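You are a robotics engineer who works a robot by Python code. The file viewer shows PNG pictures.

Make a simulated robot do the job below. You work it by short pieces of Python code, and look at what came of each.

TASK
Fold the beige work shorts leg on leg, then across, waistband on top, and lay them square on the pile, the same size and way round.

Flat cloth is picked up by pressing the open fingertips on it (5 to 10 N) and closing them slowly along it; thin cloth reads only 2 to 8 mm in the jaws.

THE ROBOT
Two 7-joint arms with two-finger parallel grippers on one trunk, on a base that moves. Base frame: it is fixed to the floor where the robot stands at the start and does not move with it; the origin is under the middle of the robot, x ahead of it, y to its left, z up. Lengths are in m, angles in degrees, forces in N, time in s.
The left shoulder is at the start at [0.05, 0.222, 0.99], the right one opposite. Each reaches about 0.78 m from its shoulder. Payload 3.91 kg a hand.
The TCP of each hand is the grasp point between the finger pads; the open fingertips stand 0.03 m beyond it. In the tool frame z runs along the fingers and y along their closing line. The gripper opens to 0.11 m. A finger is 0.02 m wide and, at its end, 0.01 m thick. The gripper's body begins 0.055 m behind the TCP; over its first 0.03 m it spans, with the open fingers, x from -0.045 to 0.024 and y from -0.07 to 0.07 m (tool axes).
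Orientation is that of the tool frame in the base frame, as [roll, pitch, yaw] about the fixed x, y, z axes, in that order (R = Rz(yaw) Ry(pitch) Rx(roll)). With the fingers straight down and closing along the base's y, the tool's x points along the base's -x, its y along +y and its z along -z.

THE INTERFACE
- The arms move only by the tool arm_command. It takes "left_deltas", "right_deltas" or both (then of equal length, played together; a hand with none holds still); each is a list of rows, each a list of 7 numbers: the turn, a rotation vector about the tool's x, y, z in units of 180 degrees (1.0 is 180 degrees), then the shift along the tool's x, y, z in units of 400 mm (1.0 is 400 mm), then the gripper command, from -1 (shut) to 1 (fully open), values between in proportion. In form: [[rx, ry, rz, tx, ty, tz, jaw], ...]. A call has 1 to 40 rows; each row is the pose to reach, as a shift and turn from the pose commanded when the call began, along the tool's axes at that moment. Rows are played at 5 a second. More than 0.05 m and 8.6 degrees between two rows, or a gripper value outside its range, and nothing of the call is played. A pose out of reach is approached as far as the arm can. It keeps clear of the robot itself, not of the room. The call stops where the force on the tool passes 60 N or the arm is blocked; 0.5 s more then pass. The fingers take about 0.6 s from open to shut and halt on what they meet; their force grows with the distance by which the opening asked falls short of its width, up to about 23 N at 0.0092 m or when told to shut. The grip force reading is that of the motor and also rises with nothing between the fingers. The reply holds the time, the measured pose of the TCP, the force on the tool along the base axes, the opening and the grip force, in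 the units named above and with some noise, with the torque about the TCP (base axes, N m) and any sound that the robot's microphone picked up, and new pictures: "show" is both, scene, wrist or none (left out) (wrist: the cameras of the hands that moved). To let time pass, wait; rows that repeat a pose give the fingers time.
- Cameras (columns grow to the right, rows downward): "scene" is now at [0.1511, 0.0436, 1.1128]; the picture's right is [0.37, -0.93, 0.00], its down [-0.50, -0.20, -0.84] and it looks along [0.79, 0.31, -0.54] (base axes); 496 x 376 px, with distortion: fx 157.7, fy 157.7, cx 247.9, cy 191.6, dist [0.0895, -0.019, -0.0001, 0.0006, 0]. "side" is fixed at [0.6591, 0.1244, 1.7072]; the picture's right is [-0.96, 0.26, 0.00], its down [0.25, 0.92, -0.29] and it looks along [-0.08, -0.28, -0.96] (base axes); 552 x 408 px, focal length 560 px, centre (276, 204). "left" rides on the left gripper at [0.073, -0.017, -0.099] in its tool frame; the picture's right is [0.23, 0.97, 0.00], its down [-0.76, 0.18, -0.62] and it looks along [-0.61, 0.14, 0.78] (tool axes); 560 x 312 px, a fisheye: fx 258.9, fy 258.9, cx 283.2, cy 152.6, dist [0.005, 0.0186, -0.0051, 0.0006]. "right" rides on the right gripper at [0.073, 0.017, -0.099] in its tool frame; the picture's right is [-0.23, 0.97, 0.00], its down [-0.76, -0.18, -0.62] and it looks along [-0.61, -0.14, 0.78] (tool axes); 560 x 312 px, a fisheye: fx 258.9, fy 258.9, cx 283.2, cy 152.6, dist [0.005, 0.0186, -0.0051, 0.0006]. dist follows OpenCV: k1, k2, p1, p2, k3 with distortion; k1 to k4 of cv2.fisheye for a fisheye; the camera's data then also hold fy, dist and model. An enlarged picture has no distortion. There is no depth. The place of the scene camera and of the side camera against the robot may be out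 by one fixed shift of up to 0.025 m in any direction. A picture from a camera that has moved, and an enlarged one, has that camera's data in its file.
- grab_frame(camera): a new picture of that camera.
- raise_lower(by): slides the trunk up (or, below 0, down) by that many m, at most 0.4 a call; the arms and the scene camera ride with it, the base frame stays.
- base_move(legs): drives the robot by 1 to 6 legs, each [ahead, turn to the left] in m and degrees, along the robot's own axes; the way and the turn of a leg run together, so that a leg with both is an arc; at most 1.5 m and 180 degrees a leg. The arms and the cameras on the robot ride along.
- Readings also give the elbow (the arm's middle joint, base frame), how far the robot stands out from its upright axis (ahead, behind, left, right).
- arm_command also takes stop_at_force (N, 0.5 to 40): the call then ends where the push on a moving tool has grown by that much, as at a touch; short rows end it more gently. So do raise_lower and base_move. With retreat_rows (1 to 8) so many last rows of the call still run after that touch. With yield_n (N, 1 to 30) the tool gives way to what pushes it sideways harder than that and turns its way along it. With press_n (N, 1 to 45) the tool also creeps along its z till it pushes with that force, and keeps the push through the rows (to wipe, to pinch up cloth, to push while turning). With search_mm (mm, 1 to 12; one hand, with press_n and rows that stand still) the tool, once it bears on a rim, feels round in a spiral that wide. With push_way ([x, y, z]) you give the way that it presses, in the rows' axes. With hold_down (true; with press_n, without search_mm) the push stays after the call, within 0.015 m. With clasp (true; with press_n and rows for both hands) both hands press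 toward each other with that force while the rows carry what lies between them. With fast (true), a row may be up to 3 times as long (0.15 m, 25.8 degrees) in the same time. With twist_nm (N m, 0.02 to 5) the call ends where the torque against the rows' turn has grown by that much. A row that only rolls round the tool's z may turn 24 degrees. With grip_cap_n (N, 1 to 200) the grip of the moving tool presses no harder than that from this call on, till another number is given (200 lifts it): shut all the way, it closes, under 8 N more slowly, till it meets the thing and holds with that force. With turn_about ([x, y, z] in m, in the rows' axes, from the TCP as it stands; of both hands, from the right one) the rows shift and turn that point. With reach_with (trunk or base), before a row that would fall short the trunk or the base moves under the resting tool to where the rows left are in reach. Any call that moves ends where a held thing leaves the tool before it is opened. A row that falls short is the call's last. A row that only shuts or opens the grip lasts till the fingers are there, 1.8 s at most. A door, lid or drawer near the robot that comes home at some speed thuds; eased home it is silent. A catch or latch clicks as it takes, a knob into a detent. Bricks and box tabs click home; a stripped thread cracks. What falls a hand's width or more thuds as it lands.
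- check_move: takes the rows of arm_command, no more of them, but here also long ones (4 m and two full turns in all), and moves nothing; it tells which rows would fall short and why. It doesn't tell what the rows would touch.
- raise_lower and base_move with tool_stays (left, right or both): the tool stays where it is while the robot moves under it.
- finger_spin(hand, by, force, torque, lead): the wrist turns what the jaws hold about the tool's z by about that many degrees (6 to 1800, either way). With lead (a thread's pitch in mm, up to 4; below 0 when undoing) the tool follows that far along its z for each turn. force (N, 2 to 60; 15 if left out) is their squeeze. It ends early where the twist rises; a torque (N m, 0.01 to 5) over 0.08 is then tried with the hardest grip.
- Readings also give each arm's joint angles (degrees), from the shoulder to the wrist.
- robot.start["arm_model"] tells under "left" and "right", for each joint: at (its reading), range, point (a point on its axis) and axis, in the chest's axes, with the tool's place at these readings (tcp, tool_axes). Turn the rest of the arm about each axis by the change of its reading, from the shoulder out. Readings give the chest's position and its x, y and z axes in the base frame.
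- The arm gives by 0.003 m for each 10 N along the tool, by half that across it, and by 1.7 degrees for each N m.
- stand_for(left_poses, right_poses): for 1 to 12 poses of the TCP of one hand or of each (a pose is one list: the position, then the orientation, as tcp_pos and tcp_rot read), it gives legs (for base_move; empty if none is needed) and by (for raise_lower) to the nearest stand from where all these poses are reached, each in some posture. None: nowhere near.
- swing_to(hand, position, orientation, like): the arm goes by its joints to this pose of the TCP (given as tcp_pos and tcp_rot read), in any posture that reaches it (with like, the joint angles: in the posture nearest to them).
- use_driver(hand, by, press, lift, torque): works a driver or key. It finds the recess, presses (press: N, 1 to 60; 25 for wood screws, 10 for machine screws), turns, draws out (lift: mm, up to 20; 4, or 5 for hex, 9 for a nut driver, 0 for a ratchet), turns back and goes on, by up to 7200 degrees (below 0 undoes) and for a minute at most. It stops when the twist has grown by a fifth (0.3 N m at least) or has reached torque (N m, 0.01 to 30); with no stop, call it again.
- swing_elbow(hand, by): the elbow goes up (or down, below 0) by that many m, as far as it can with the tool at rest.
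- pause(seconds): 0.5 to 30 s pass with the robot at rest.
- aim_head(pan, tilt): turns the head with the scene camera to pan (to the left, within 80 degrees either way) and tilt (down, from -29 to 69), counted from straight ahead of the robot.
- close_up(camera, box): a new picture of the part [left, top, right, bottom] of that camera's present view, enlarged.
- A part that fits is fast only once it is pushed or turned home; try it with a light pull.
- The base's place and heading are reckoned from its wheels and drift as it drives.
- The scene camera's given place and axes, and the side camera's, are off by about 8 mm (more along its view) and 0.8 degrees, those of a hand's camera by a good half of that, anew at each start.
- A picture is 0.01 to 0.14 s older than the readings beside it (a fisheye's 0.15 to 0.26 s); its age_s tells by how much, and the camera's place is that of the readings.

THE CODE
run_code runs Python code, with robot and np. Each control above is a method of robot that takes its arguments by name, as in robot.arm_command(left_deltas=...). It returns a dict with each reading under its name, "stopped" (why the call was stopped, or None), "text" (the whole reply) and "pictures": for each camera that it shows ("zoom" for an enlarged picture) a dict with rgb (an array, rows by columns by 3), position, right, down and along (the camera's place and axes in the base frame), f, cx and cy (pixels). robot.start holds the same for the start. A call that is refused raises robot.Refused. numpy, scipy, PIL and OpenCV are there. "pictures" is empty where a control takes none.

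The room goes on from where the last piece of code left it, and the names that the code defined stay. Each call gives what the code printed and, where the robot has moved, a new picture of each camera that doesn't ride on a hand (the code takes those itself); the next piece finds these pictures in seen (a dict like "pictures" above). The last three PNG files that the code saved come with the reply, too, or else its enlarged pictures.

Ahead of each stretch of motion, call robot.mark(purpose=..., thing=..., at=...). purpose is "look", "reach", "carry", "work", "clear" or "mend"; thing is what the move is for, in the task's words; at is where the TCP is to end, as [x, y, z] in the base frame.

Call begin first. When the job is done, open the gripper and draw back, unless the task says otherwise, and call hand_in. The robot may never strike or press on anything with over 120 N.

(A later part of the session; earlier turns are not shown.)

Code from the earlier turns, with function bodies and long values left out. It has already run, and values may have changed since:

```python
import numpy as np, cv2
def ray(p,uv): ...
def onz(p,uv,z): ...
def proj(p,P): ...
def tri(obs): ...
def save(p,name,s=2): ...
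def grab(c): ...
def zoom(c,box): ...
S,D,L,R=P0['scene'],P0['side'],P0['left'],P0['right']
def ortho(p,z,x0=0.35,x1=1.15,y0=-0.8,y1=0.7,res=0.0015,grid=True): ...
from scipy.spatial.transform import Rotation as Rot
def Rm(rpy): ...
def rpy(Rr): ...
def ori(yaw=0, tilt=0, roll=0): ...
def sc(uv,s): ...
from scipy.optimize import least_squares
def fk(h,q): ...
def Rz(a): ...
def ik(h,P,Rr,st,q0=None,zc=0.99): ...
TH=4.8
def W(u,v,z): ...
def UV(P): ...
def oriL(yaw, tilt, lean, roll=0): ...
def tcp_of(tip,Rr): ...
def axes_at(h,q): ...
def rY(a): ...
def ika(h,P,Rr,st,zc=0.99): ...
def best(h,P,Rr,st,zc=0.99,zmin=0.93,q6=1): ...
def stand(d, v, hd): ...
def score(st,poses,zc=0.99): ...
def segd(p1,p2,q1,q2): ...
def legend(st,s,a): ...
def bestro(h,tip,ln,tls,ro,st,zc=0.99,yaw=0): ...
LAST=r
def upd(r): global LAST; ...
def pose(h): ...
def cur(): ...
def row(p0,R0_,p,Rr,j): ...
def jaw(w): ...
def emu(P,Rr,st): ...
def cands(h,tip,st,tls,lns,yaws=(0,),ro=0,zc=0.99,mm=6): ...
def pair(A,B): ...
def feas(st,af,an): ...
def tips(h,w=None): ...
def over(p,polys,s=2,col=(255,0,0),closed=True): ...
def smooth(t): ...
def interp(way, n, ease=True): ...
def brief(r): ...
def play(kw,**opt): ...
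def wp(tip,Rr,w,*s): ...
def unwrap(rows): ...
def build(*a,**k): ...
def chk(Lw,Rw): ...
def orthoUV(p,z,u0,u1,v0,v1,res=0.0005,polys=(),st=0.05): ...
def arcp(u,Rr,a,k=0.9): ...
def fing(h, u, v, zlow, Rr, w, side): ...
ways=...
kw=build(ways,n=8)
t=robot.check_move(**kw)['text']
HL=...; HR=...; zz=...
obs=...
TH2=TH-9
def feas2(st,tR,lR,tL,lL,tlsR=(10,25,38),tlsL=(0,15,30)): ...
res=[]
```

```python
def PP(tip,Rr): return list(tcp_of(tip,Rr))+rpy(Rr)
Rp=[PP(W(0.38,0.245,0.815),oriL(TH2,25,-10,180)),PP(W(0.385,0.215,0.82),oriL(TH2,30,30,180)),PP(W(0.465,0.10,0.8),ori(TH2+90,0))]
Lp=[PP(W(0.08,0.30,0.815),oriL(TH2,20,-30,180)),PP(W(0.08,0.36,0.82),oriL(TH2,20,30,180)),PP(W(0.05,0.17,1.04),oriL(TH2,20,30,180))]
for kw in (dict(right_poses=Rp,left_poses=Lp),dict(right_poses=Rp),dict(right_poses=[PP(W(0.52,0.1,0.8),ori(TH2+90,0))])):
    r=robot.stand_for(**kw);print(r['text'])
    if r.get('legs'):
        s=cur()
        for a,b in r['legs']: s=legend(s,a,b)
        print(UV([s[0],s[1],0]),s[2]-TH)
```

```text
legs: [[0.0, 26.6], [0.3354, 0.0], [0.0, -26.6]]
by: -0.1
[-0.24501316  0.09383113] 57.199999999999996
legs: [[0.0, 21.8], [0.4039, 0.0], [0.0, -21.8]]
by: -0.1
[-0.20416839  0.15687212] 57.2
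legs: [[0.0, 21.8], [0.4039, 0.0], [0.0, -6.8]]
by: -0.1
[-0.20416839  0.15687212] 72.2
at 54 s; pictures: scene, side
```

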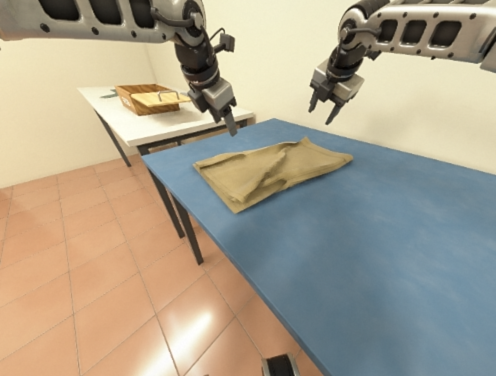

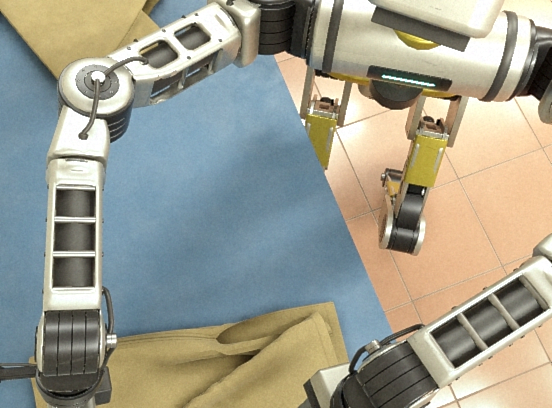

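```python
S3=grab('scene')
zw=zoom('scene',[100,70,260,170]);save(zw,'a.png',2)
zw0=zoom('right',[20,20,130,260]);save(zw0,'b.png',1.5)
for n,o in [('white front corner',[(S,(108,192)),(S3,(132,142))]),('white back corner',[(S,(209,139)),(S3,(254,111))]),('lid right corner',[(S,(159,134)),(S3,(193,99))]),('handle',[(S,(131,128)),(S3,(169,92))])]:
    X,e=tri(o);print(n,UV(X).round(3),X[2].round(3),e)
```

```text
white front corner [-0.078  0.793] 0.771 [0.004, 0.004]
white back corner [0.749 0.809] 0.777 [0.0032, 0.0032]
lid right corner [0.297 0.846] 0.903 [0.0012, 0.0012]
handle [0.197 0.898] 0.941 [0.0031, 0.0031]
at 54 s; pictures: a.png, b.png
```

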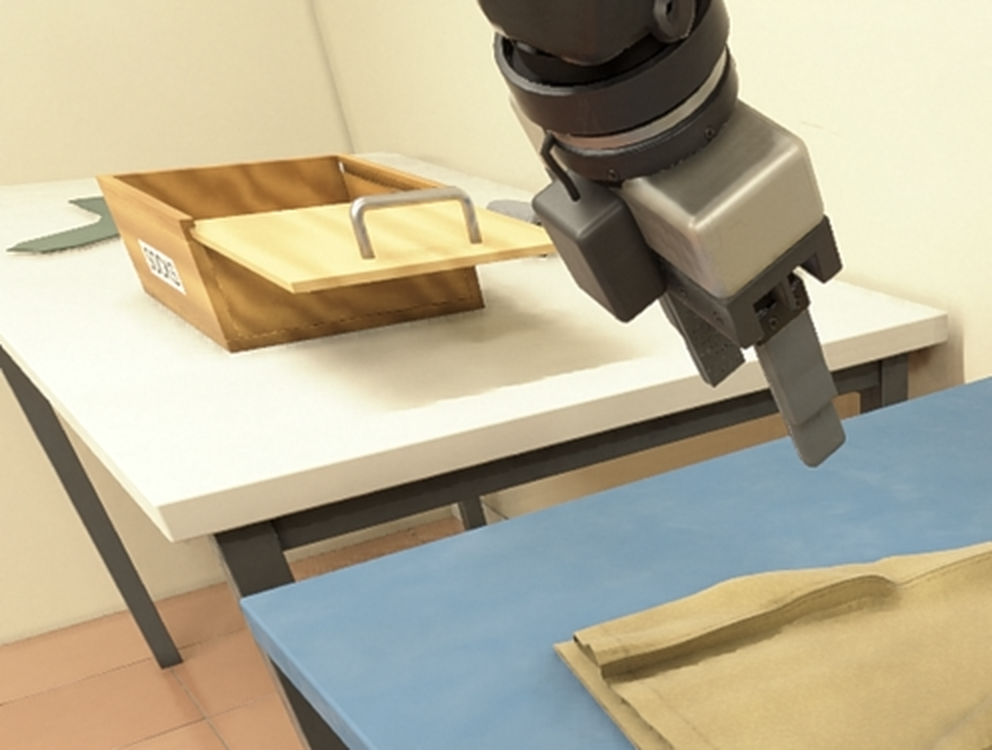

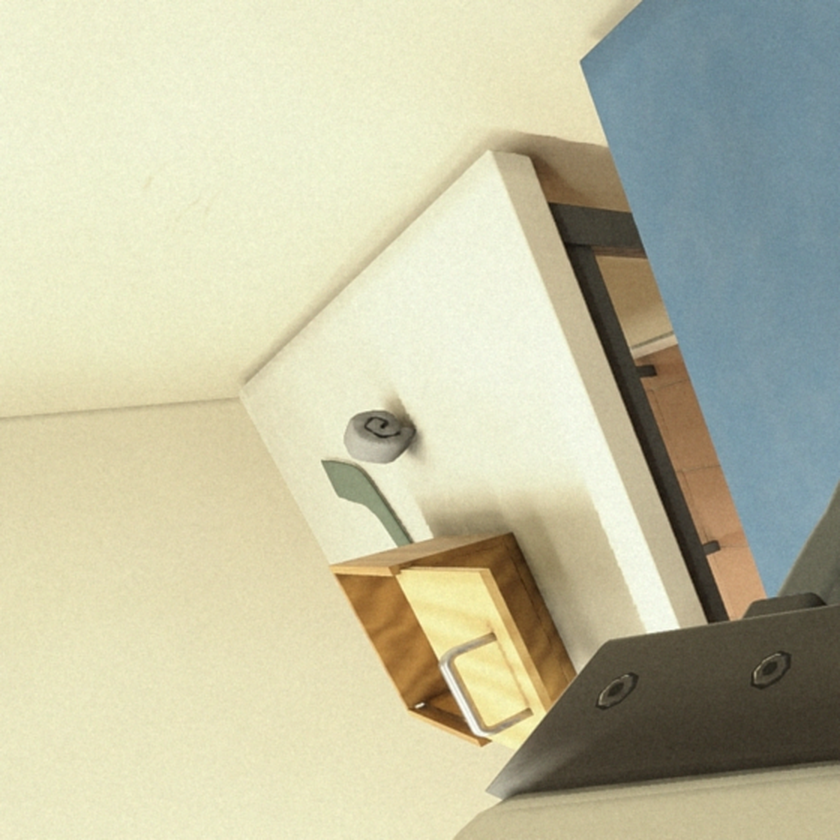

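```python
legs=[[0,40],[0.195,0],[0.06,-50]]
s=cur()
for a,b in legs: s=legend(s,a,b)
print(UV([s[0],s[1],0]),s[2]-TH)
robot.mark(purpose='reach',thing='beige work shorts, upper side seam',at=W(0.09,0.29,0.95).tolist())
r=upd(robot.base_move(legs=legs));brief(r);c=cur();print(c,UV([c[0],c[1],0]))
HL,HR=grab('left'),grab('right');save(HL,'a.png',2);save(HR,'b.png',2);S4=grab('scene');save(S4,'c.png',2)
```

```text
[-0.28791089  0.00918749] 47.2
t 60.1 stopped None
  left tcp [0.7284 0.3957 0.9636] tip uv [0.1772 0.4264] z 0.9378 rot [-164.0, -26.7, -13.3] F [0.4, 0.6, -0.1] w 0.0603 0.2 q [115.5, 3.2, -109.7, 55.3, -68.3, 61.3, -10.5] el [0.35, 0.33, 1.113]
  right tcp [0.9939 0.235  0.9649] tip uv [0.4276 0.2471] z 0.9393 rot [-158.1, -23.2, -15.0] F [1.4, -2.5, -1.4] w 0.0596 0.1 q [115.0, 35.4, -111.6, 56.7, -89.9, 71.5, 82.4] el [0.792, -0.077, 1.091]
(0.3216, -0.0593, 51.2) [-0.28111526  0.00323446]
at 60 s; pictures: scene, side, a.png, b.png, c.png
```

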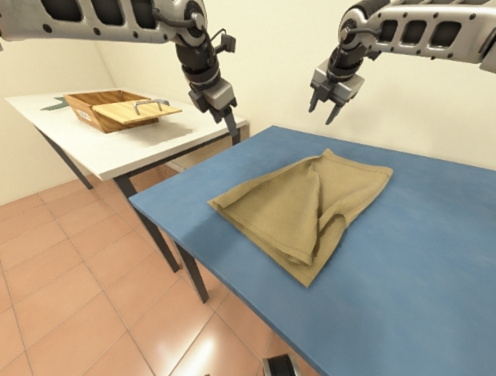

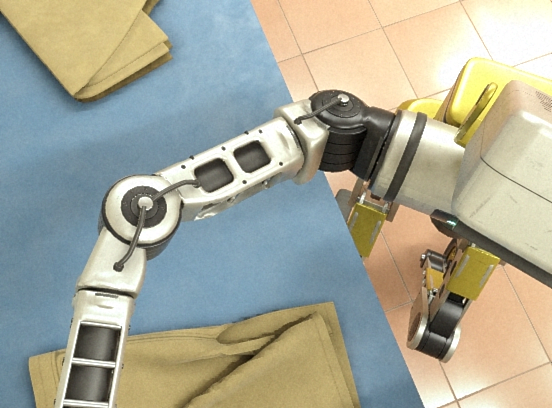

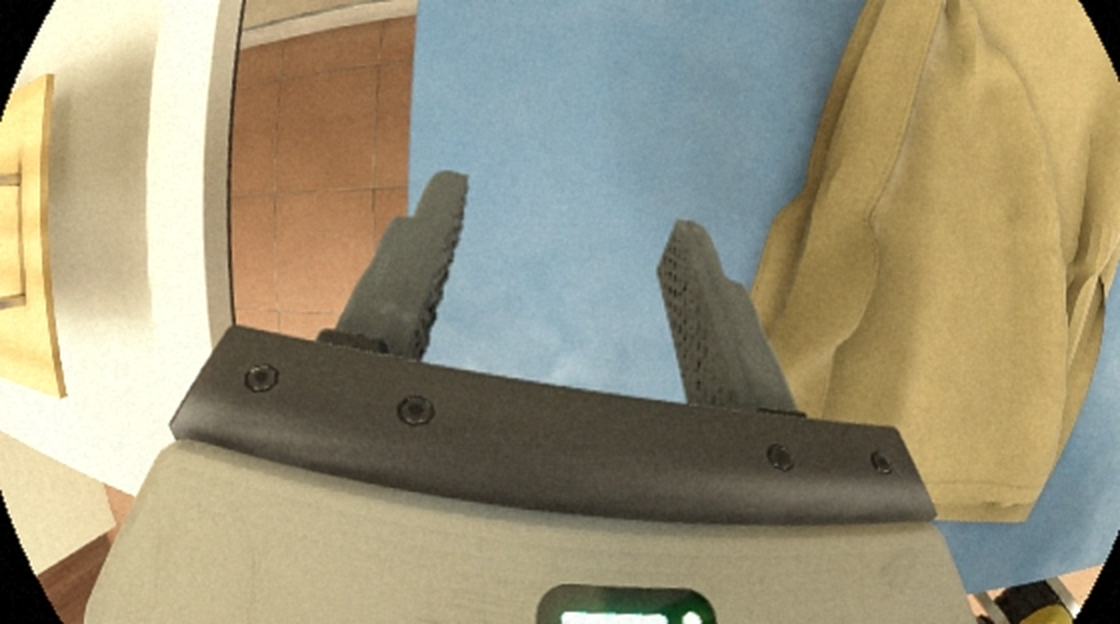

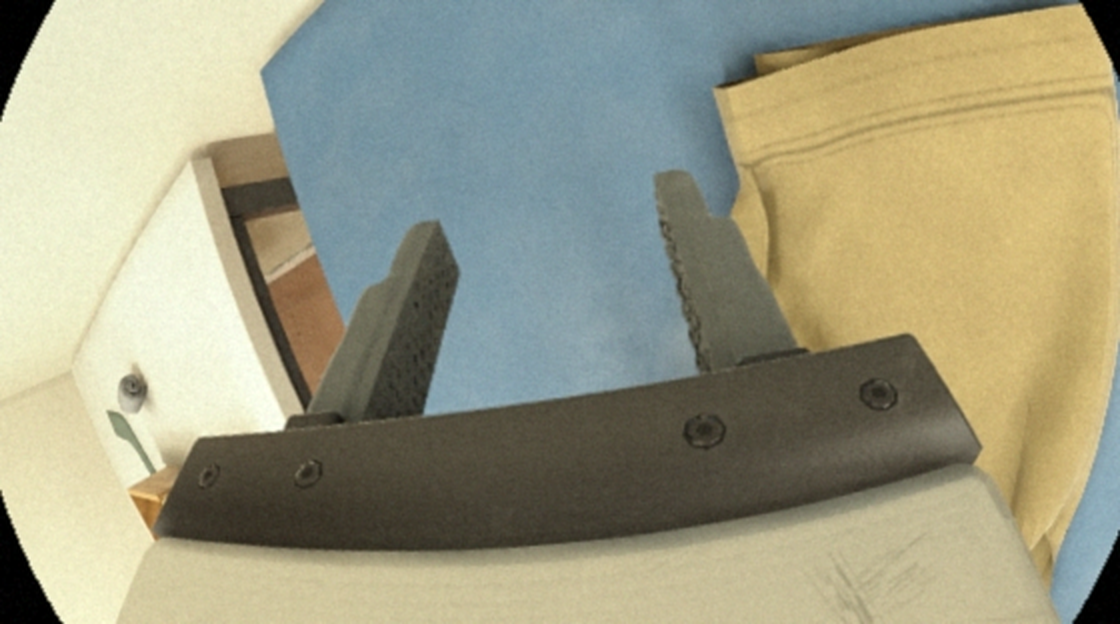

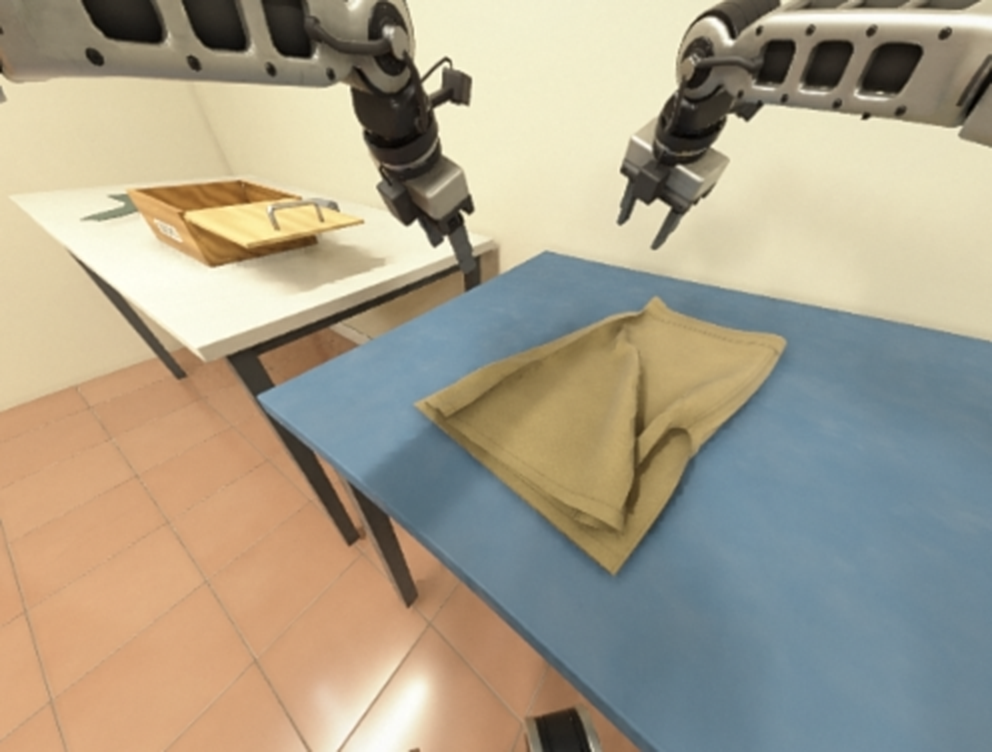

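```python
z4a=zoom('scene',[195,140,345,250]);save(z4a,'a.png',2)
zr=zoom('right',[330,0,480,170]);save(zr,'b.png',1.5)
zl=zoom('left',[370,0,560,270]);save(zl,'c.png',1.5)
```

```text
at 60 s; pictures: a.png, b.png, c.png
```

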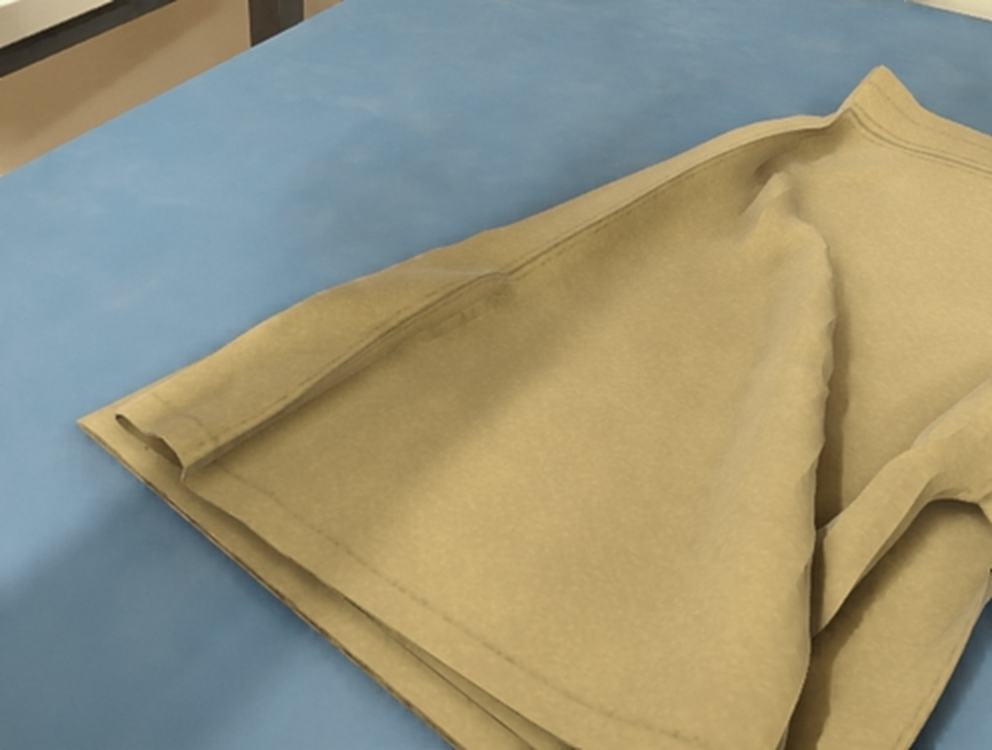

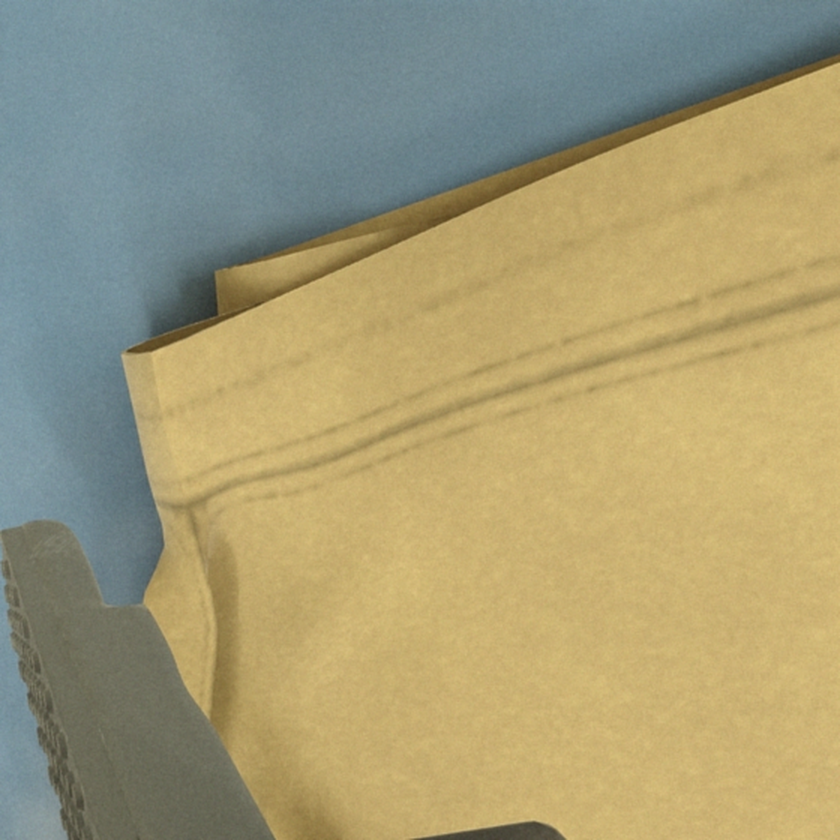

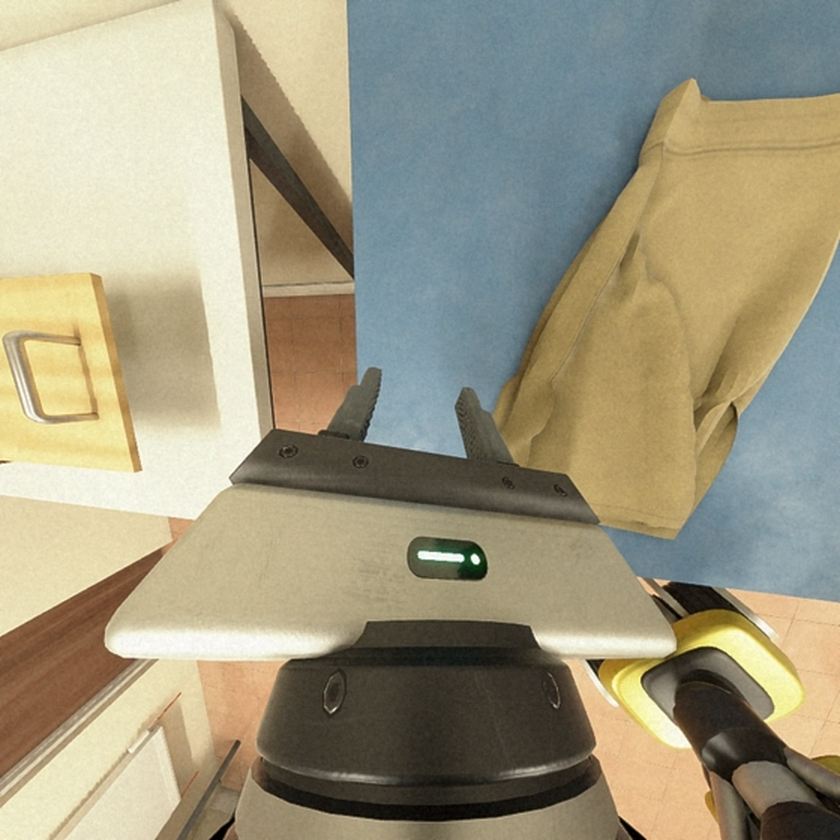

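```python
HL0,HR0=HL,HR;zr0=zr
for n,o in [('fin end',[(HL,sc((868,219),2)),(z4a,sc((508,275),2))]),('top waist corner',[(HR,sc((714,88),2)),(z4a,sc((880,66),2))]),('waist seam base',[(HR,sc((745,167),2)),(z4a,sc((848,110),2))]),('low hem inner',[(HL,sc((1027,521),2)),(S4,sc((615,574),2))])]:
    X,e=tri(o);print(n,UV(X).round(3),X[2].round(3),e)
RR1=oriL(TH2,32,3,180);RL1=oriL(TH2,15,-10,180)
ways={'right':[wp(W(0.44,0.205,0.872),RR1,0.045)],'left':[wp(W(0.09,0.30,0.862),RL1,0.04)]}
kw=build(ways,n=8);t=robot.check_move(**kw)['text'];print(t)
if 'every row' in t:
    robot.mark(purpose='reach',thing='beige work shorts, upper side seam',at=ways['left'][-1][0].tolist())
    r=play(kw)
    HL,HR=grab('left'),grab('right');save(HL,'a.png',2);save(HR,'b.png',2);zz=zoom('scene',[195,110,400,295]);save(zz,'c.png',2)
```

```text
fin end [0.191 0.277] 0.813 [0.0017, 0.0017]
top waist corner [0.465 0.199] 0.834 [0.005, 0.005]
waist seam base [0.427 0.201] 0.822 [0.0045, 0.0045]
low hem inner [-0.021  0.084] 0.796 [0.0015, 0.0015]
every row is in reach
t 62.3 stopped None
  left tcp [0.6587 0.2632 0.8904] tip uv [0.0902 0.3001] z 0.8618 rot [-169.7, -14.7, -6.9] F [0.2, 1.2, 0.8] w 0.0414 0.0 q [122.9, 2.8, -114.6, 87.0, -69.4, 61.6, 20.5] el [0.34, 0.316, 1.145]
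  right tcp [1.0079 0.204  0.8977] tip uv [0.4403 0.2044] z 0.8723 rot [176.4, -31.9, -2.3] F [1.6, -0.9, -1.0] w 0.0447 0.1 q [109.6, 28.9, -119.8, 51.6, -96.0, 79.7, 75.6] el [0.785, -0.041, 1.071]
at 62 s; pictures: scene, side, a.png, b.png, c.png
```

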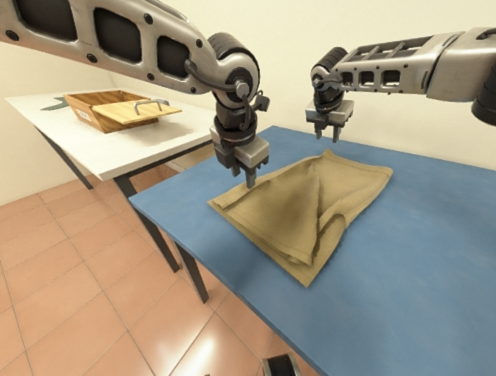

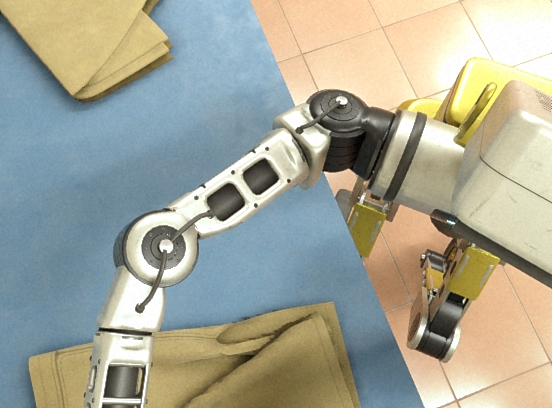

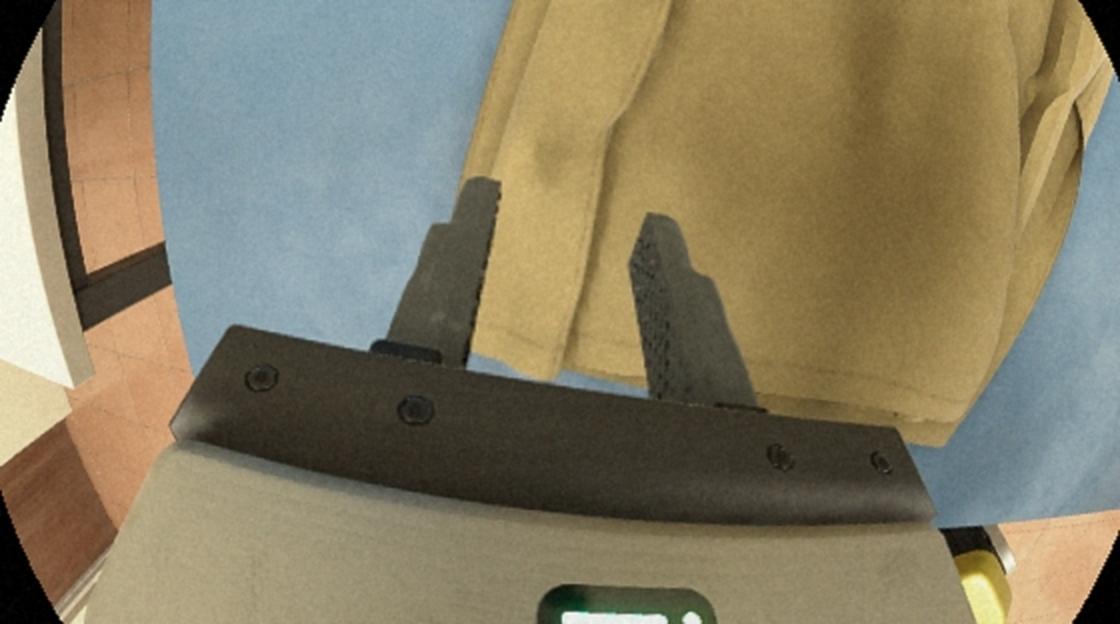

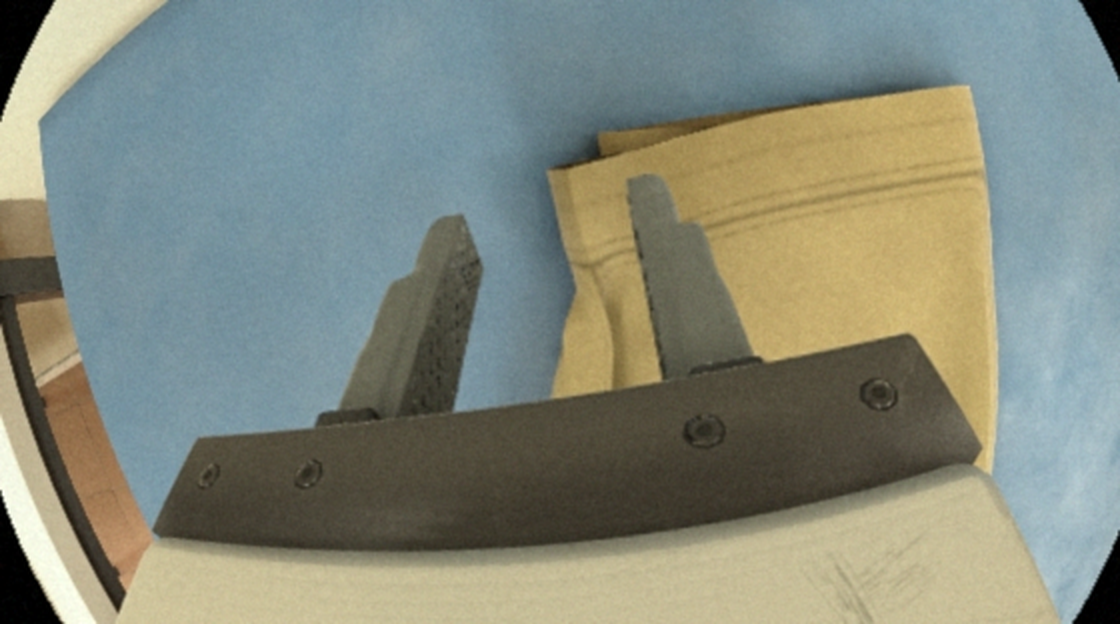

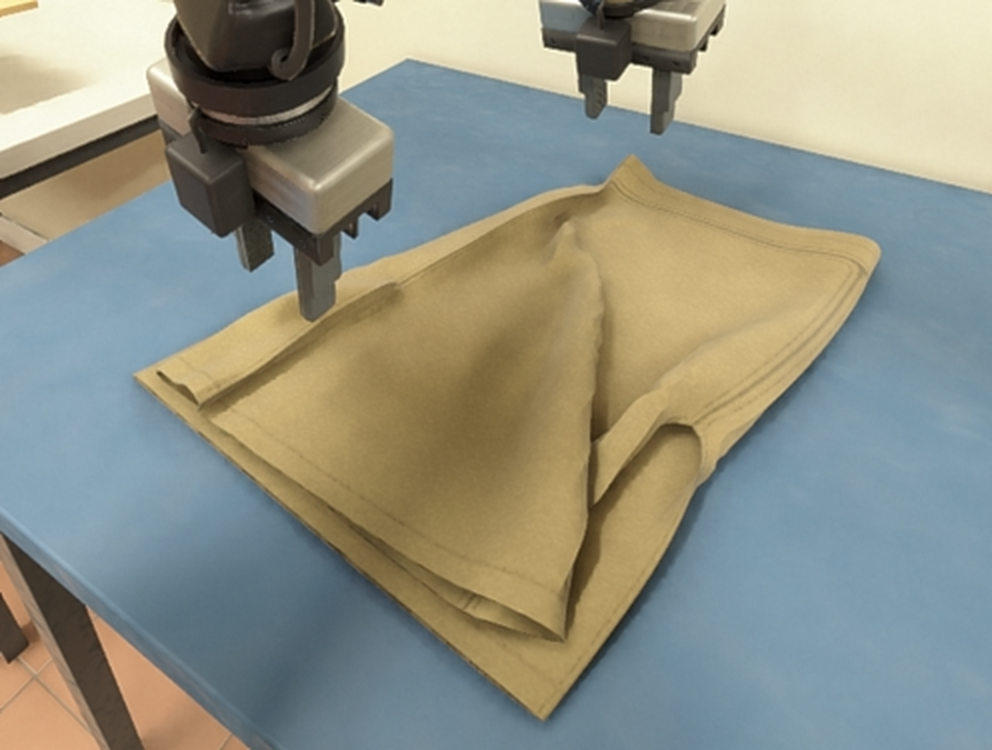

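```python
def tipc(h):
    p,Rr=pose(h);w=LAST[h+'_gripper_width'];return {(s,x):p+Rr@[x*0.01,s*w/2,0.03] for s in (-1,1) for x in (-1,1)}
CAL={}
for h,Hh,ob in (('right',HR,{(-1,1):(462,214),(-1,-1):(483,267),(1,1):(627,178)}),('left',HL,{(-1,1):(501,180),(1,1):(647,212),(1,-1):(629,264)})):
    T=tipc(h);print(h,{k:((proj(Hh,T[k])[0]+0.5)*2-0.5).round(0).tolist() for k in ob},ob)
    p,Rr=pose(h)
    def app(Hh,x,Rr):
        q=dict(Hh);M=Rot.from_rotvec(Rr@x[:3]).as_matrix()
        for k in ('right','down','along'):q[k]=M@Hh[k]
        q['position']=Hh['position']+Rr@x[3:];return q
    def f(x): return np.r_[np.concatenate([proj(app(Hh,x,Rr),T[k])[0]-sc(v,2) for k,v in ob.items()])/1.0,x[:3]/0.006,x[3:]/0.003]
    s=least_squares(f,np.zeros(6));CAL[h]=s.x;print(np.degrees(s.x[:3]).round(2),s.x[3:].round(4),s.fun[:6].round(1))
def toolR(p,h):
    ax={'left':[[0.23,0.97,0],[-0.76,0.18,-0.62],[-0.61,0.14,0.78]],'right':[[-0.23,0.97,0],[-0.76,-0.18,-0.62],[-0.61,-0.14,0.78]]}[h]
    return np.stack([p['right'],p['down'],p['along']],1)@np.linalg.inv(np.array(ax).T)
def cal(p,h): return app(p,CAL[h],toolR(p,h))
cR,cR0,cL,cL0=cal(HR,'right'),cal(HR0,'right'),cal(HL,'left'),cal(HL0,'left')
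for n,o in [('top waist corner',[(cR,sc((548,170),2)),(cR0,sc((714,88),2))]),('waist seam base',[(cR,sc((594,266),2)),(cR0,sc((752,168),2))]),('low waist corner',[(cR,sc((598,132),2)),(cR0,sc((754,54),2))]),('crease waist',[(cR,sc((969,85),2)),(cR0,sc((1079,5),2))]),
 ('seam kink',[(cL,sc((612,124),2)),(cL0,sc((837,342),2))]),('low hem inner',[(cL,sc((945,446),2)),(cL0,sc((1027,521),2))]),('crotch',[(cL,sc((1079,99),2)),(cL0,sc((1103,278),2))]),('seam at hem',[(cL,sc((556,381),2)),(zz,sc((198,403),2))]),('low hem inner',[(cL,sc((945,446),2)),(zz,sc((545,719),2))])]:
    X,e=tri(o);print(n,UV(X).round(3),X[2].round(3),e)
save(orthoUV(cL,0.818,-0.05,0.2,0.05,0.42,res=0.0004,polys=tips('left')),'a.png',1)
save(orthoUV(cR,0.825,0.33,0.52,-0.03,0.3,res=0.0004,polys=tips('right')),'b.png',1)
```

```text
right {(-1, 1): [481.0, 218.0], (-1, -1): [502.0, 274.0], (1, 1): [636.0, 186.0]} {(-1, 1): (462, 214), (-1, -1): (483, 267), (1, 1): (627, 178)}
[-0.08 -0.12 -0.2 ] [-0.0048  0.0025  0.0042] [ 0.7 -1.1  1.2  1.3 -1.5 -0.1]
left {(-1, 1): [502.0, 185.0], (1, 1): [646.0, 215.0], (1, -1): [626.0, 271.0]} {(-1, 1): (501, 180), (1, 1): (647, 212), (1, -1): (629, 264)}
[-0.03 -0.08  0.09] [-0.0012  0.0001 -0.0003] [ 0.7 -0.1  0.2 -1.  -0.9  1.3]
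top waist corner [0.456 0.2  ] 0.868 [0.0003, 0.0003]
waist seam base [0.424 0.198] 0.861 [0.0016, 0.0016]
low waist corner [0.467 0.181] 0.843 [0.0001, 0.0001]
crease waist [0.444 0.044] 0.859 [0.0, 0.0]
seam kink [0.118 0.291] 0.81 [0.0003, 0.0003]
low hem inner [-0.023  0.087] 0.797 [0.0002, 0.0002]
crotch [0.167 0.093] 0.825 [0.0002, 0.0002]
seam at hem [0.013 0.306] 0.82 [0.0012, 0.0012]
low hem inner [-0.022  0.084] 0.797 [0.0023, 0.0023]
at 62 s; pictures: a.png, b.png
```

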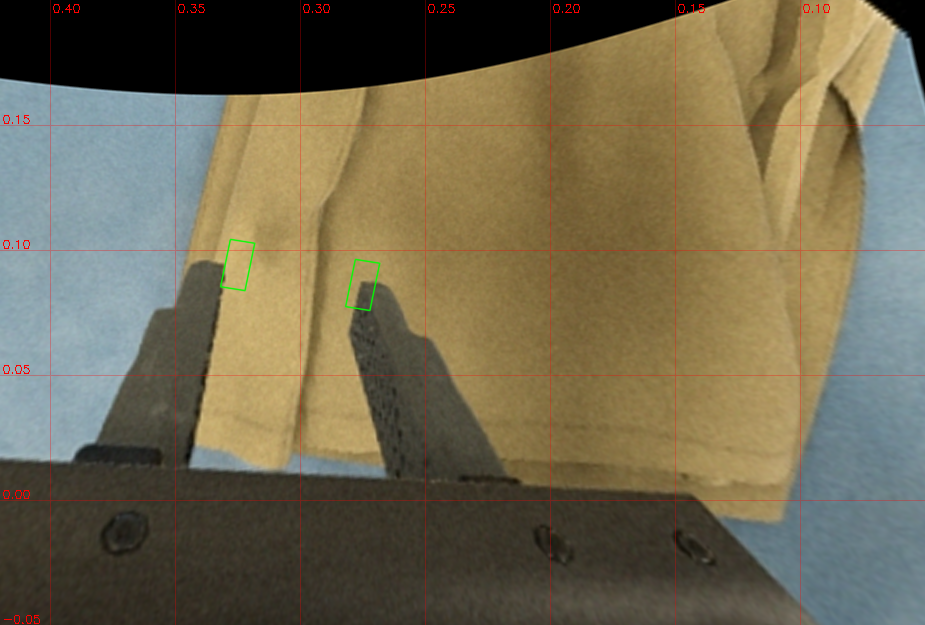

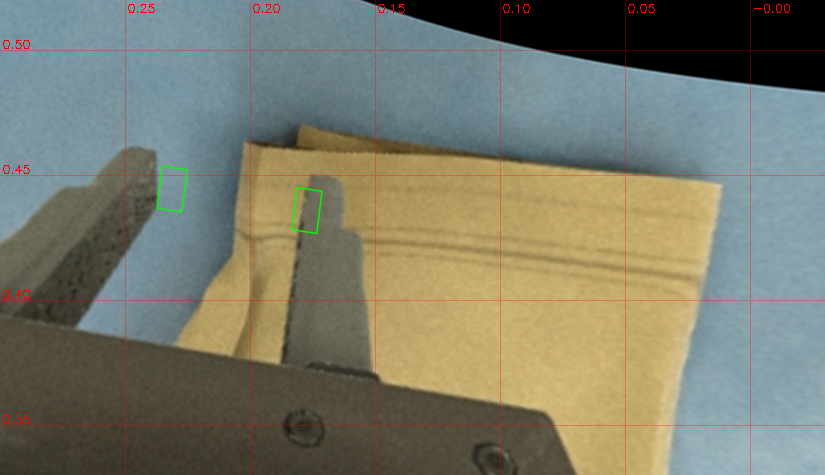

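```python
RR1=oriL(TH2,32,16,180);RL1=oriL(TH2,15,-12,180)
ways={'right':[wp(W(0.44,0.197,0.845),RR1,0.045,0.5),wp(W(0.44,0.190,0.818),RR1,0.045,1)],'left':[wp(W(0.078,0.297,0.835),RL1,0.036,0.5),wp(W(0.075,0.299,0.8125),RL1,0.036,1)]}
kw=build(ways,n=7);t=robot.check_move(**kw)['text'];print(t)
if 'every row' in t:
    robot.mark(purpose='reach',thing='beige work shorts, upper side seam',at=ways['left'][-1][0].tolist())
    r=play(kw)
    HL,HR=grab('left'),grab('right');save(HL,'a.png',2);save(HR,'b.png',2);zz=zoom('scene',[195,125,345,235]);save(zz,'c.png',2)
```

```text
every row is in reach
t 64.1 stopped None
  left tcp [0.6437 0.2595 0.8412] tip uv [0.0751 0.2986] z 0.8128 rot [-167.8, -14.7, -7.4] F [-0.7, -2.4, 2.3] w 0.0356 0.1 q [121.2, 2.5, -119.4, 94.1, -76.7, 55.2, 28.5] el [0.345, 0.319, 1.137]
  right tcp [1.0097 0.1957 0.8421] tip uv [0.4405 0.1903] z 0.8177 rot [161.1, -30.6, 5.7] F [1.8, -1.0, -0.8] w 0.0447 0.0 q [101.3, 21.8, -122.9, 40.5, -96.8, 83.5, 68.8] el [0.772, -0.002, 1.035]
at 64 s; pictures: scene, side, a.png, b.png, c.png
```

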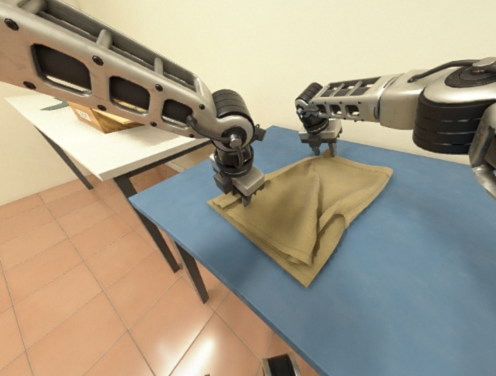

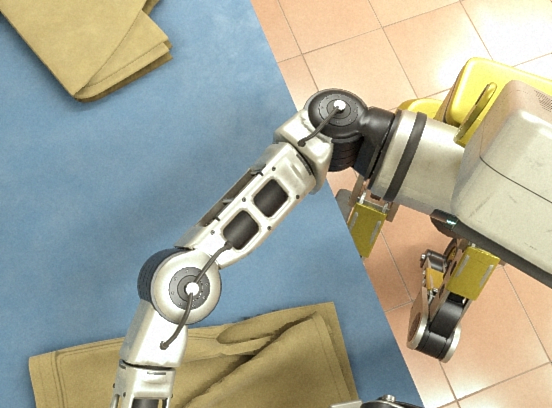

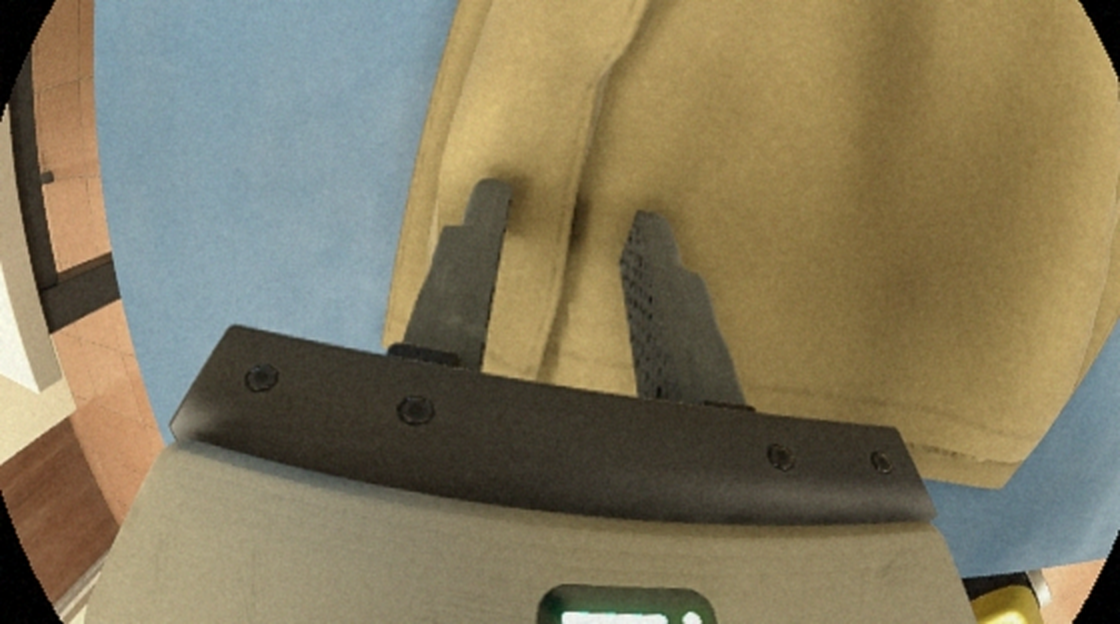

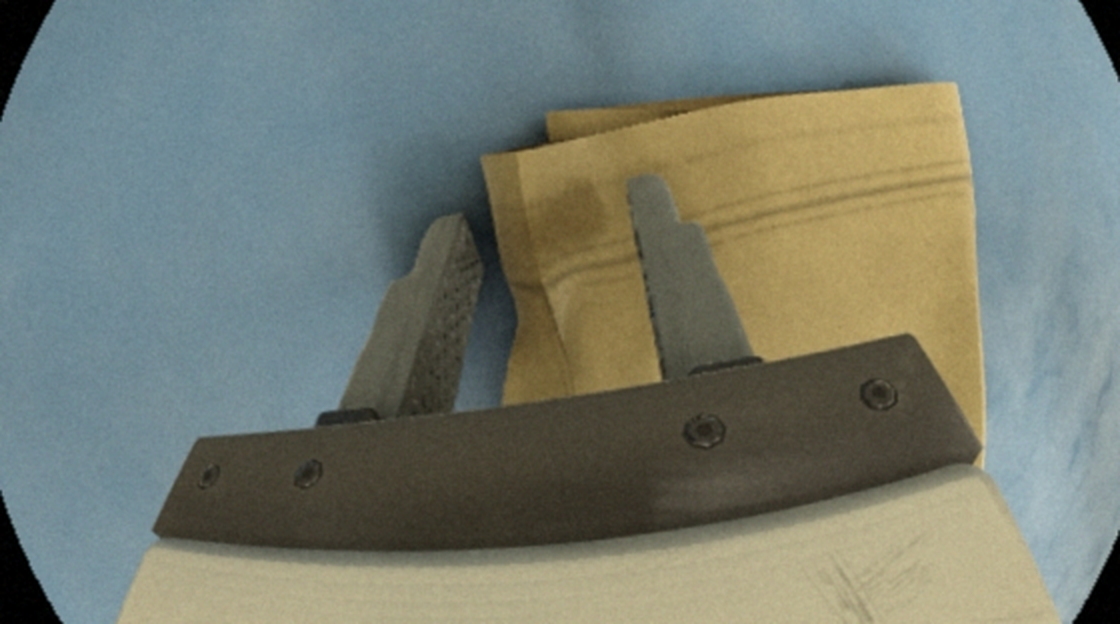

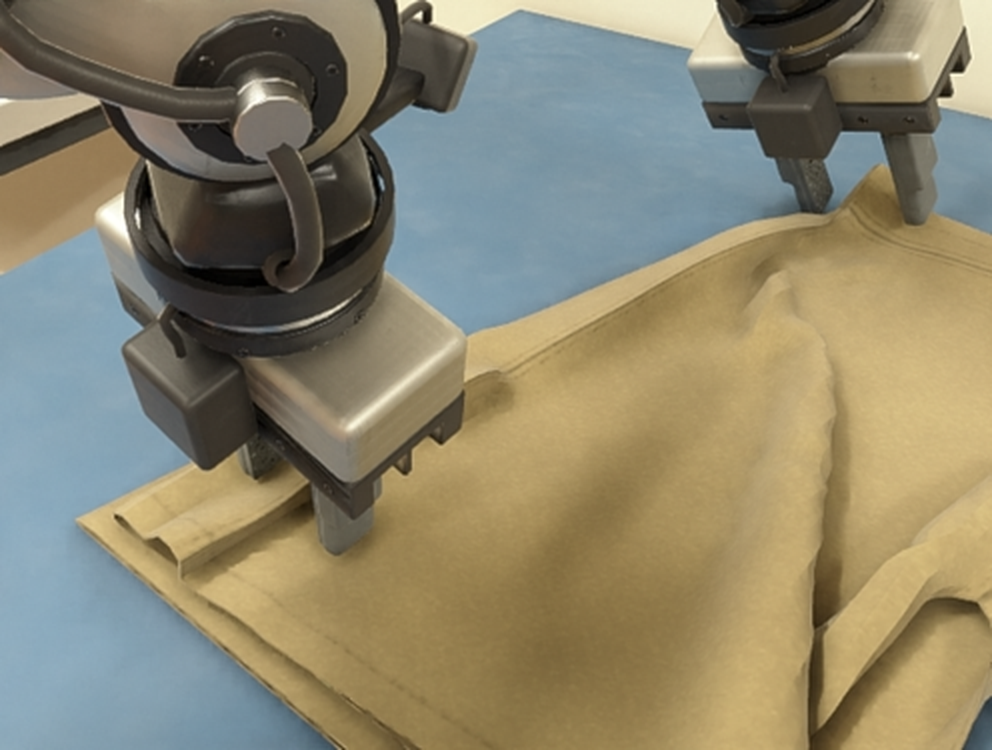

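```python
ways={'right':[wp(W(0.44,0.191,0.813),RR1,0)],'left':[wp(W(0.075,0.301,0.8095),RL1,0)]}
kw=build(ways,n=7,ease=False);kw={k:v+[v[-1]]*2 for k,v in kw.items()}
robot.mark(purpose='work',thing='beige work shorts, upper side seam',at=ways['left'][-1][0].tolist())
r=play(kw)
HL,HR=grab('left'),grab('right');save(HL,'a.png',2);save(HR,'b.png',2);zz=zoom('scene',[195,125,345,235]);save(zz,'c.png',2)
```

```text
t 77.2 stopped None
  left tcp [0.6435 0.2619 0.8389] tip uv [0.0753 0.3012] z 0.8106 rot [-167.4, -14.9, -7.5] F [-1.7, -1.4, 3.7] w 0.0055 4.2 q [121.1, 2.6, -119.8, 94.3, -77.5, 54.8, 29.0] el [0.344, 0.32, 1.136]
  right tcp [1.0084 0.1961 0.8381] tip uv [0.4393 0.1908] z 0.8137 rot [161.2, -30.7, 5.7] F [1.6, -0.8, 0.4] w 0.0029 22.7 q [101.1, 21.9, -122.9, 41.0, -97.0, 83.2, 69.5] el [0.773, -0.002, 1.034]
at 77 s; pictures: scene, side, a.png, b.png, c.png
```

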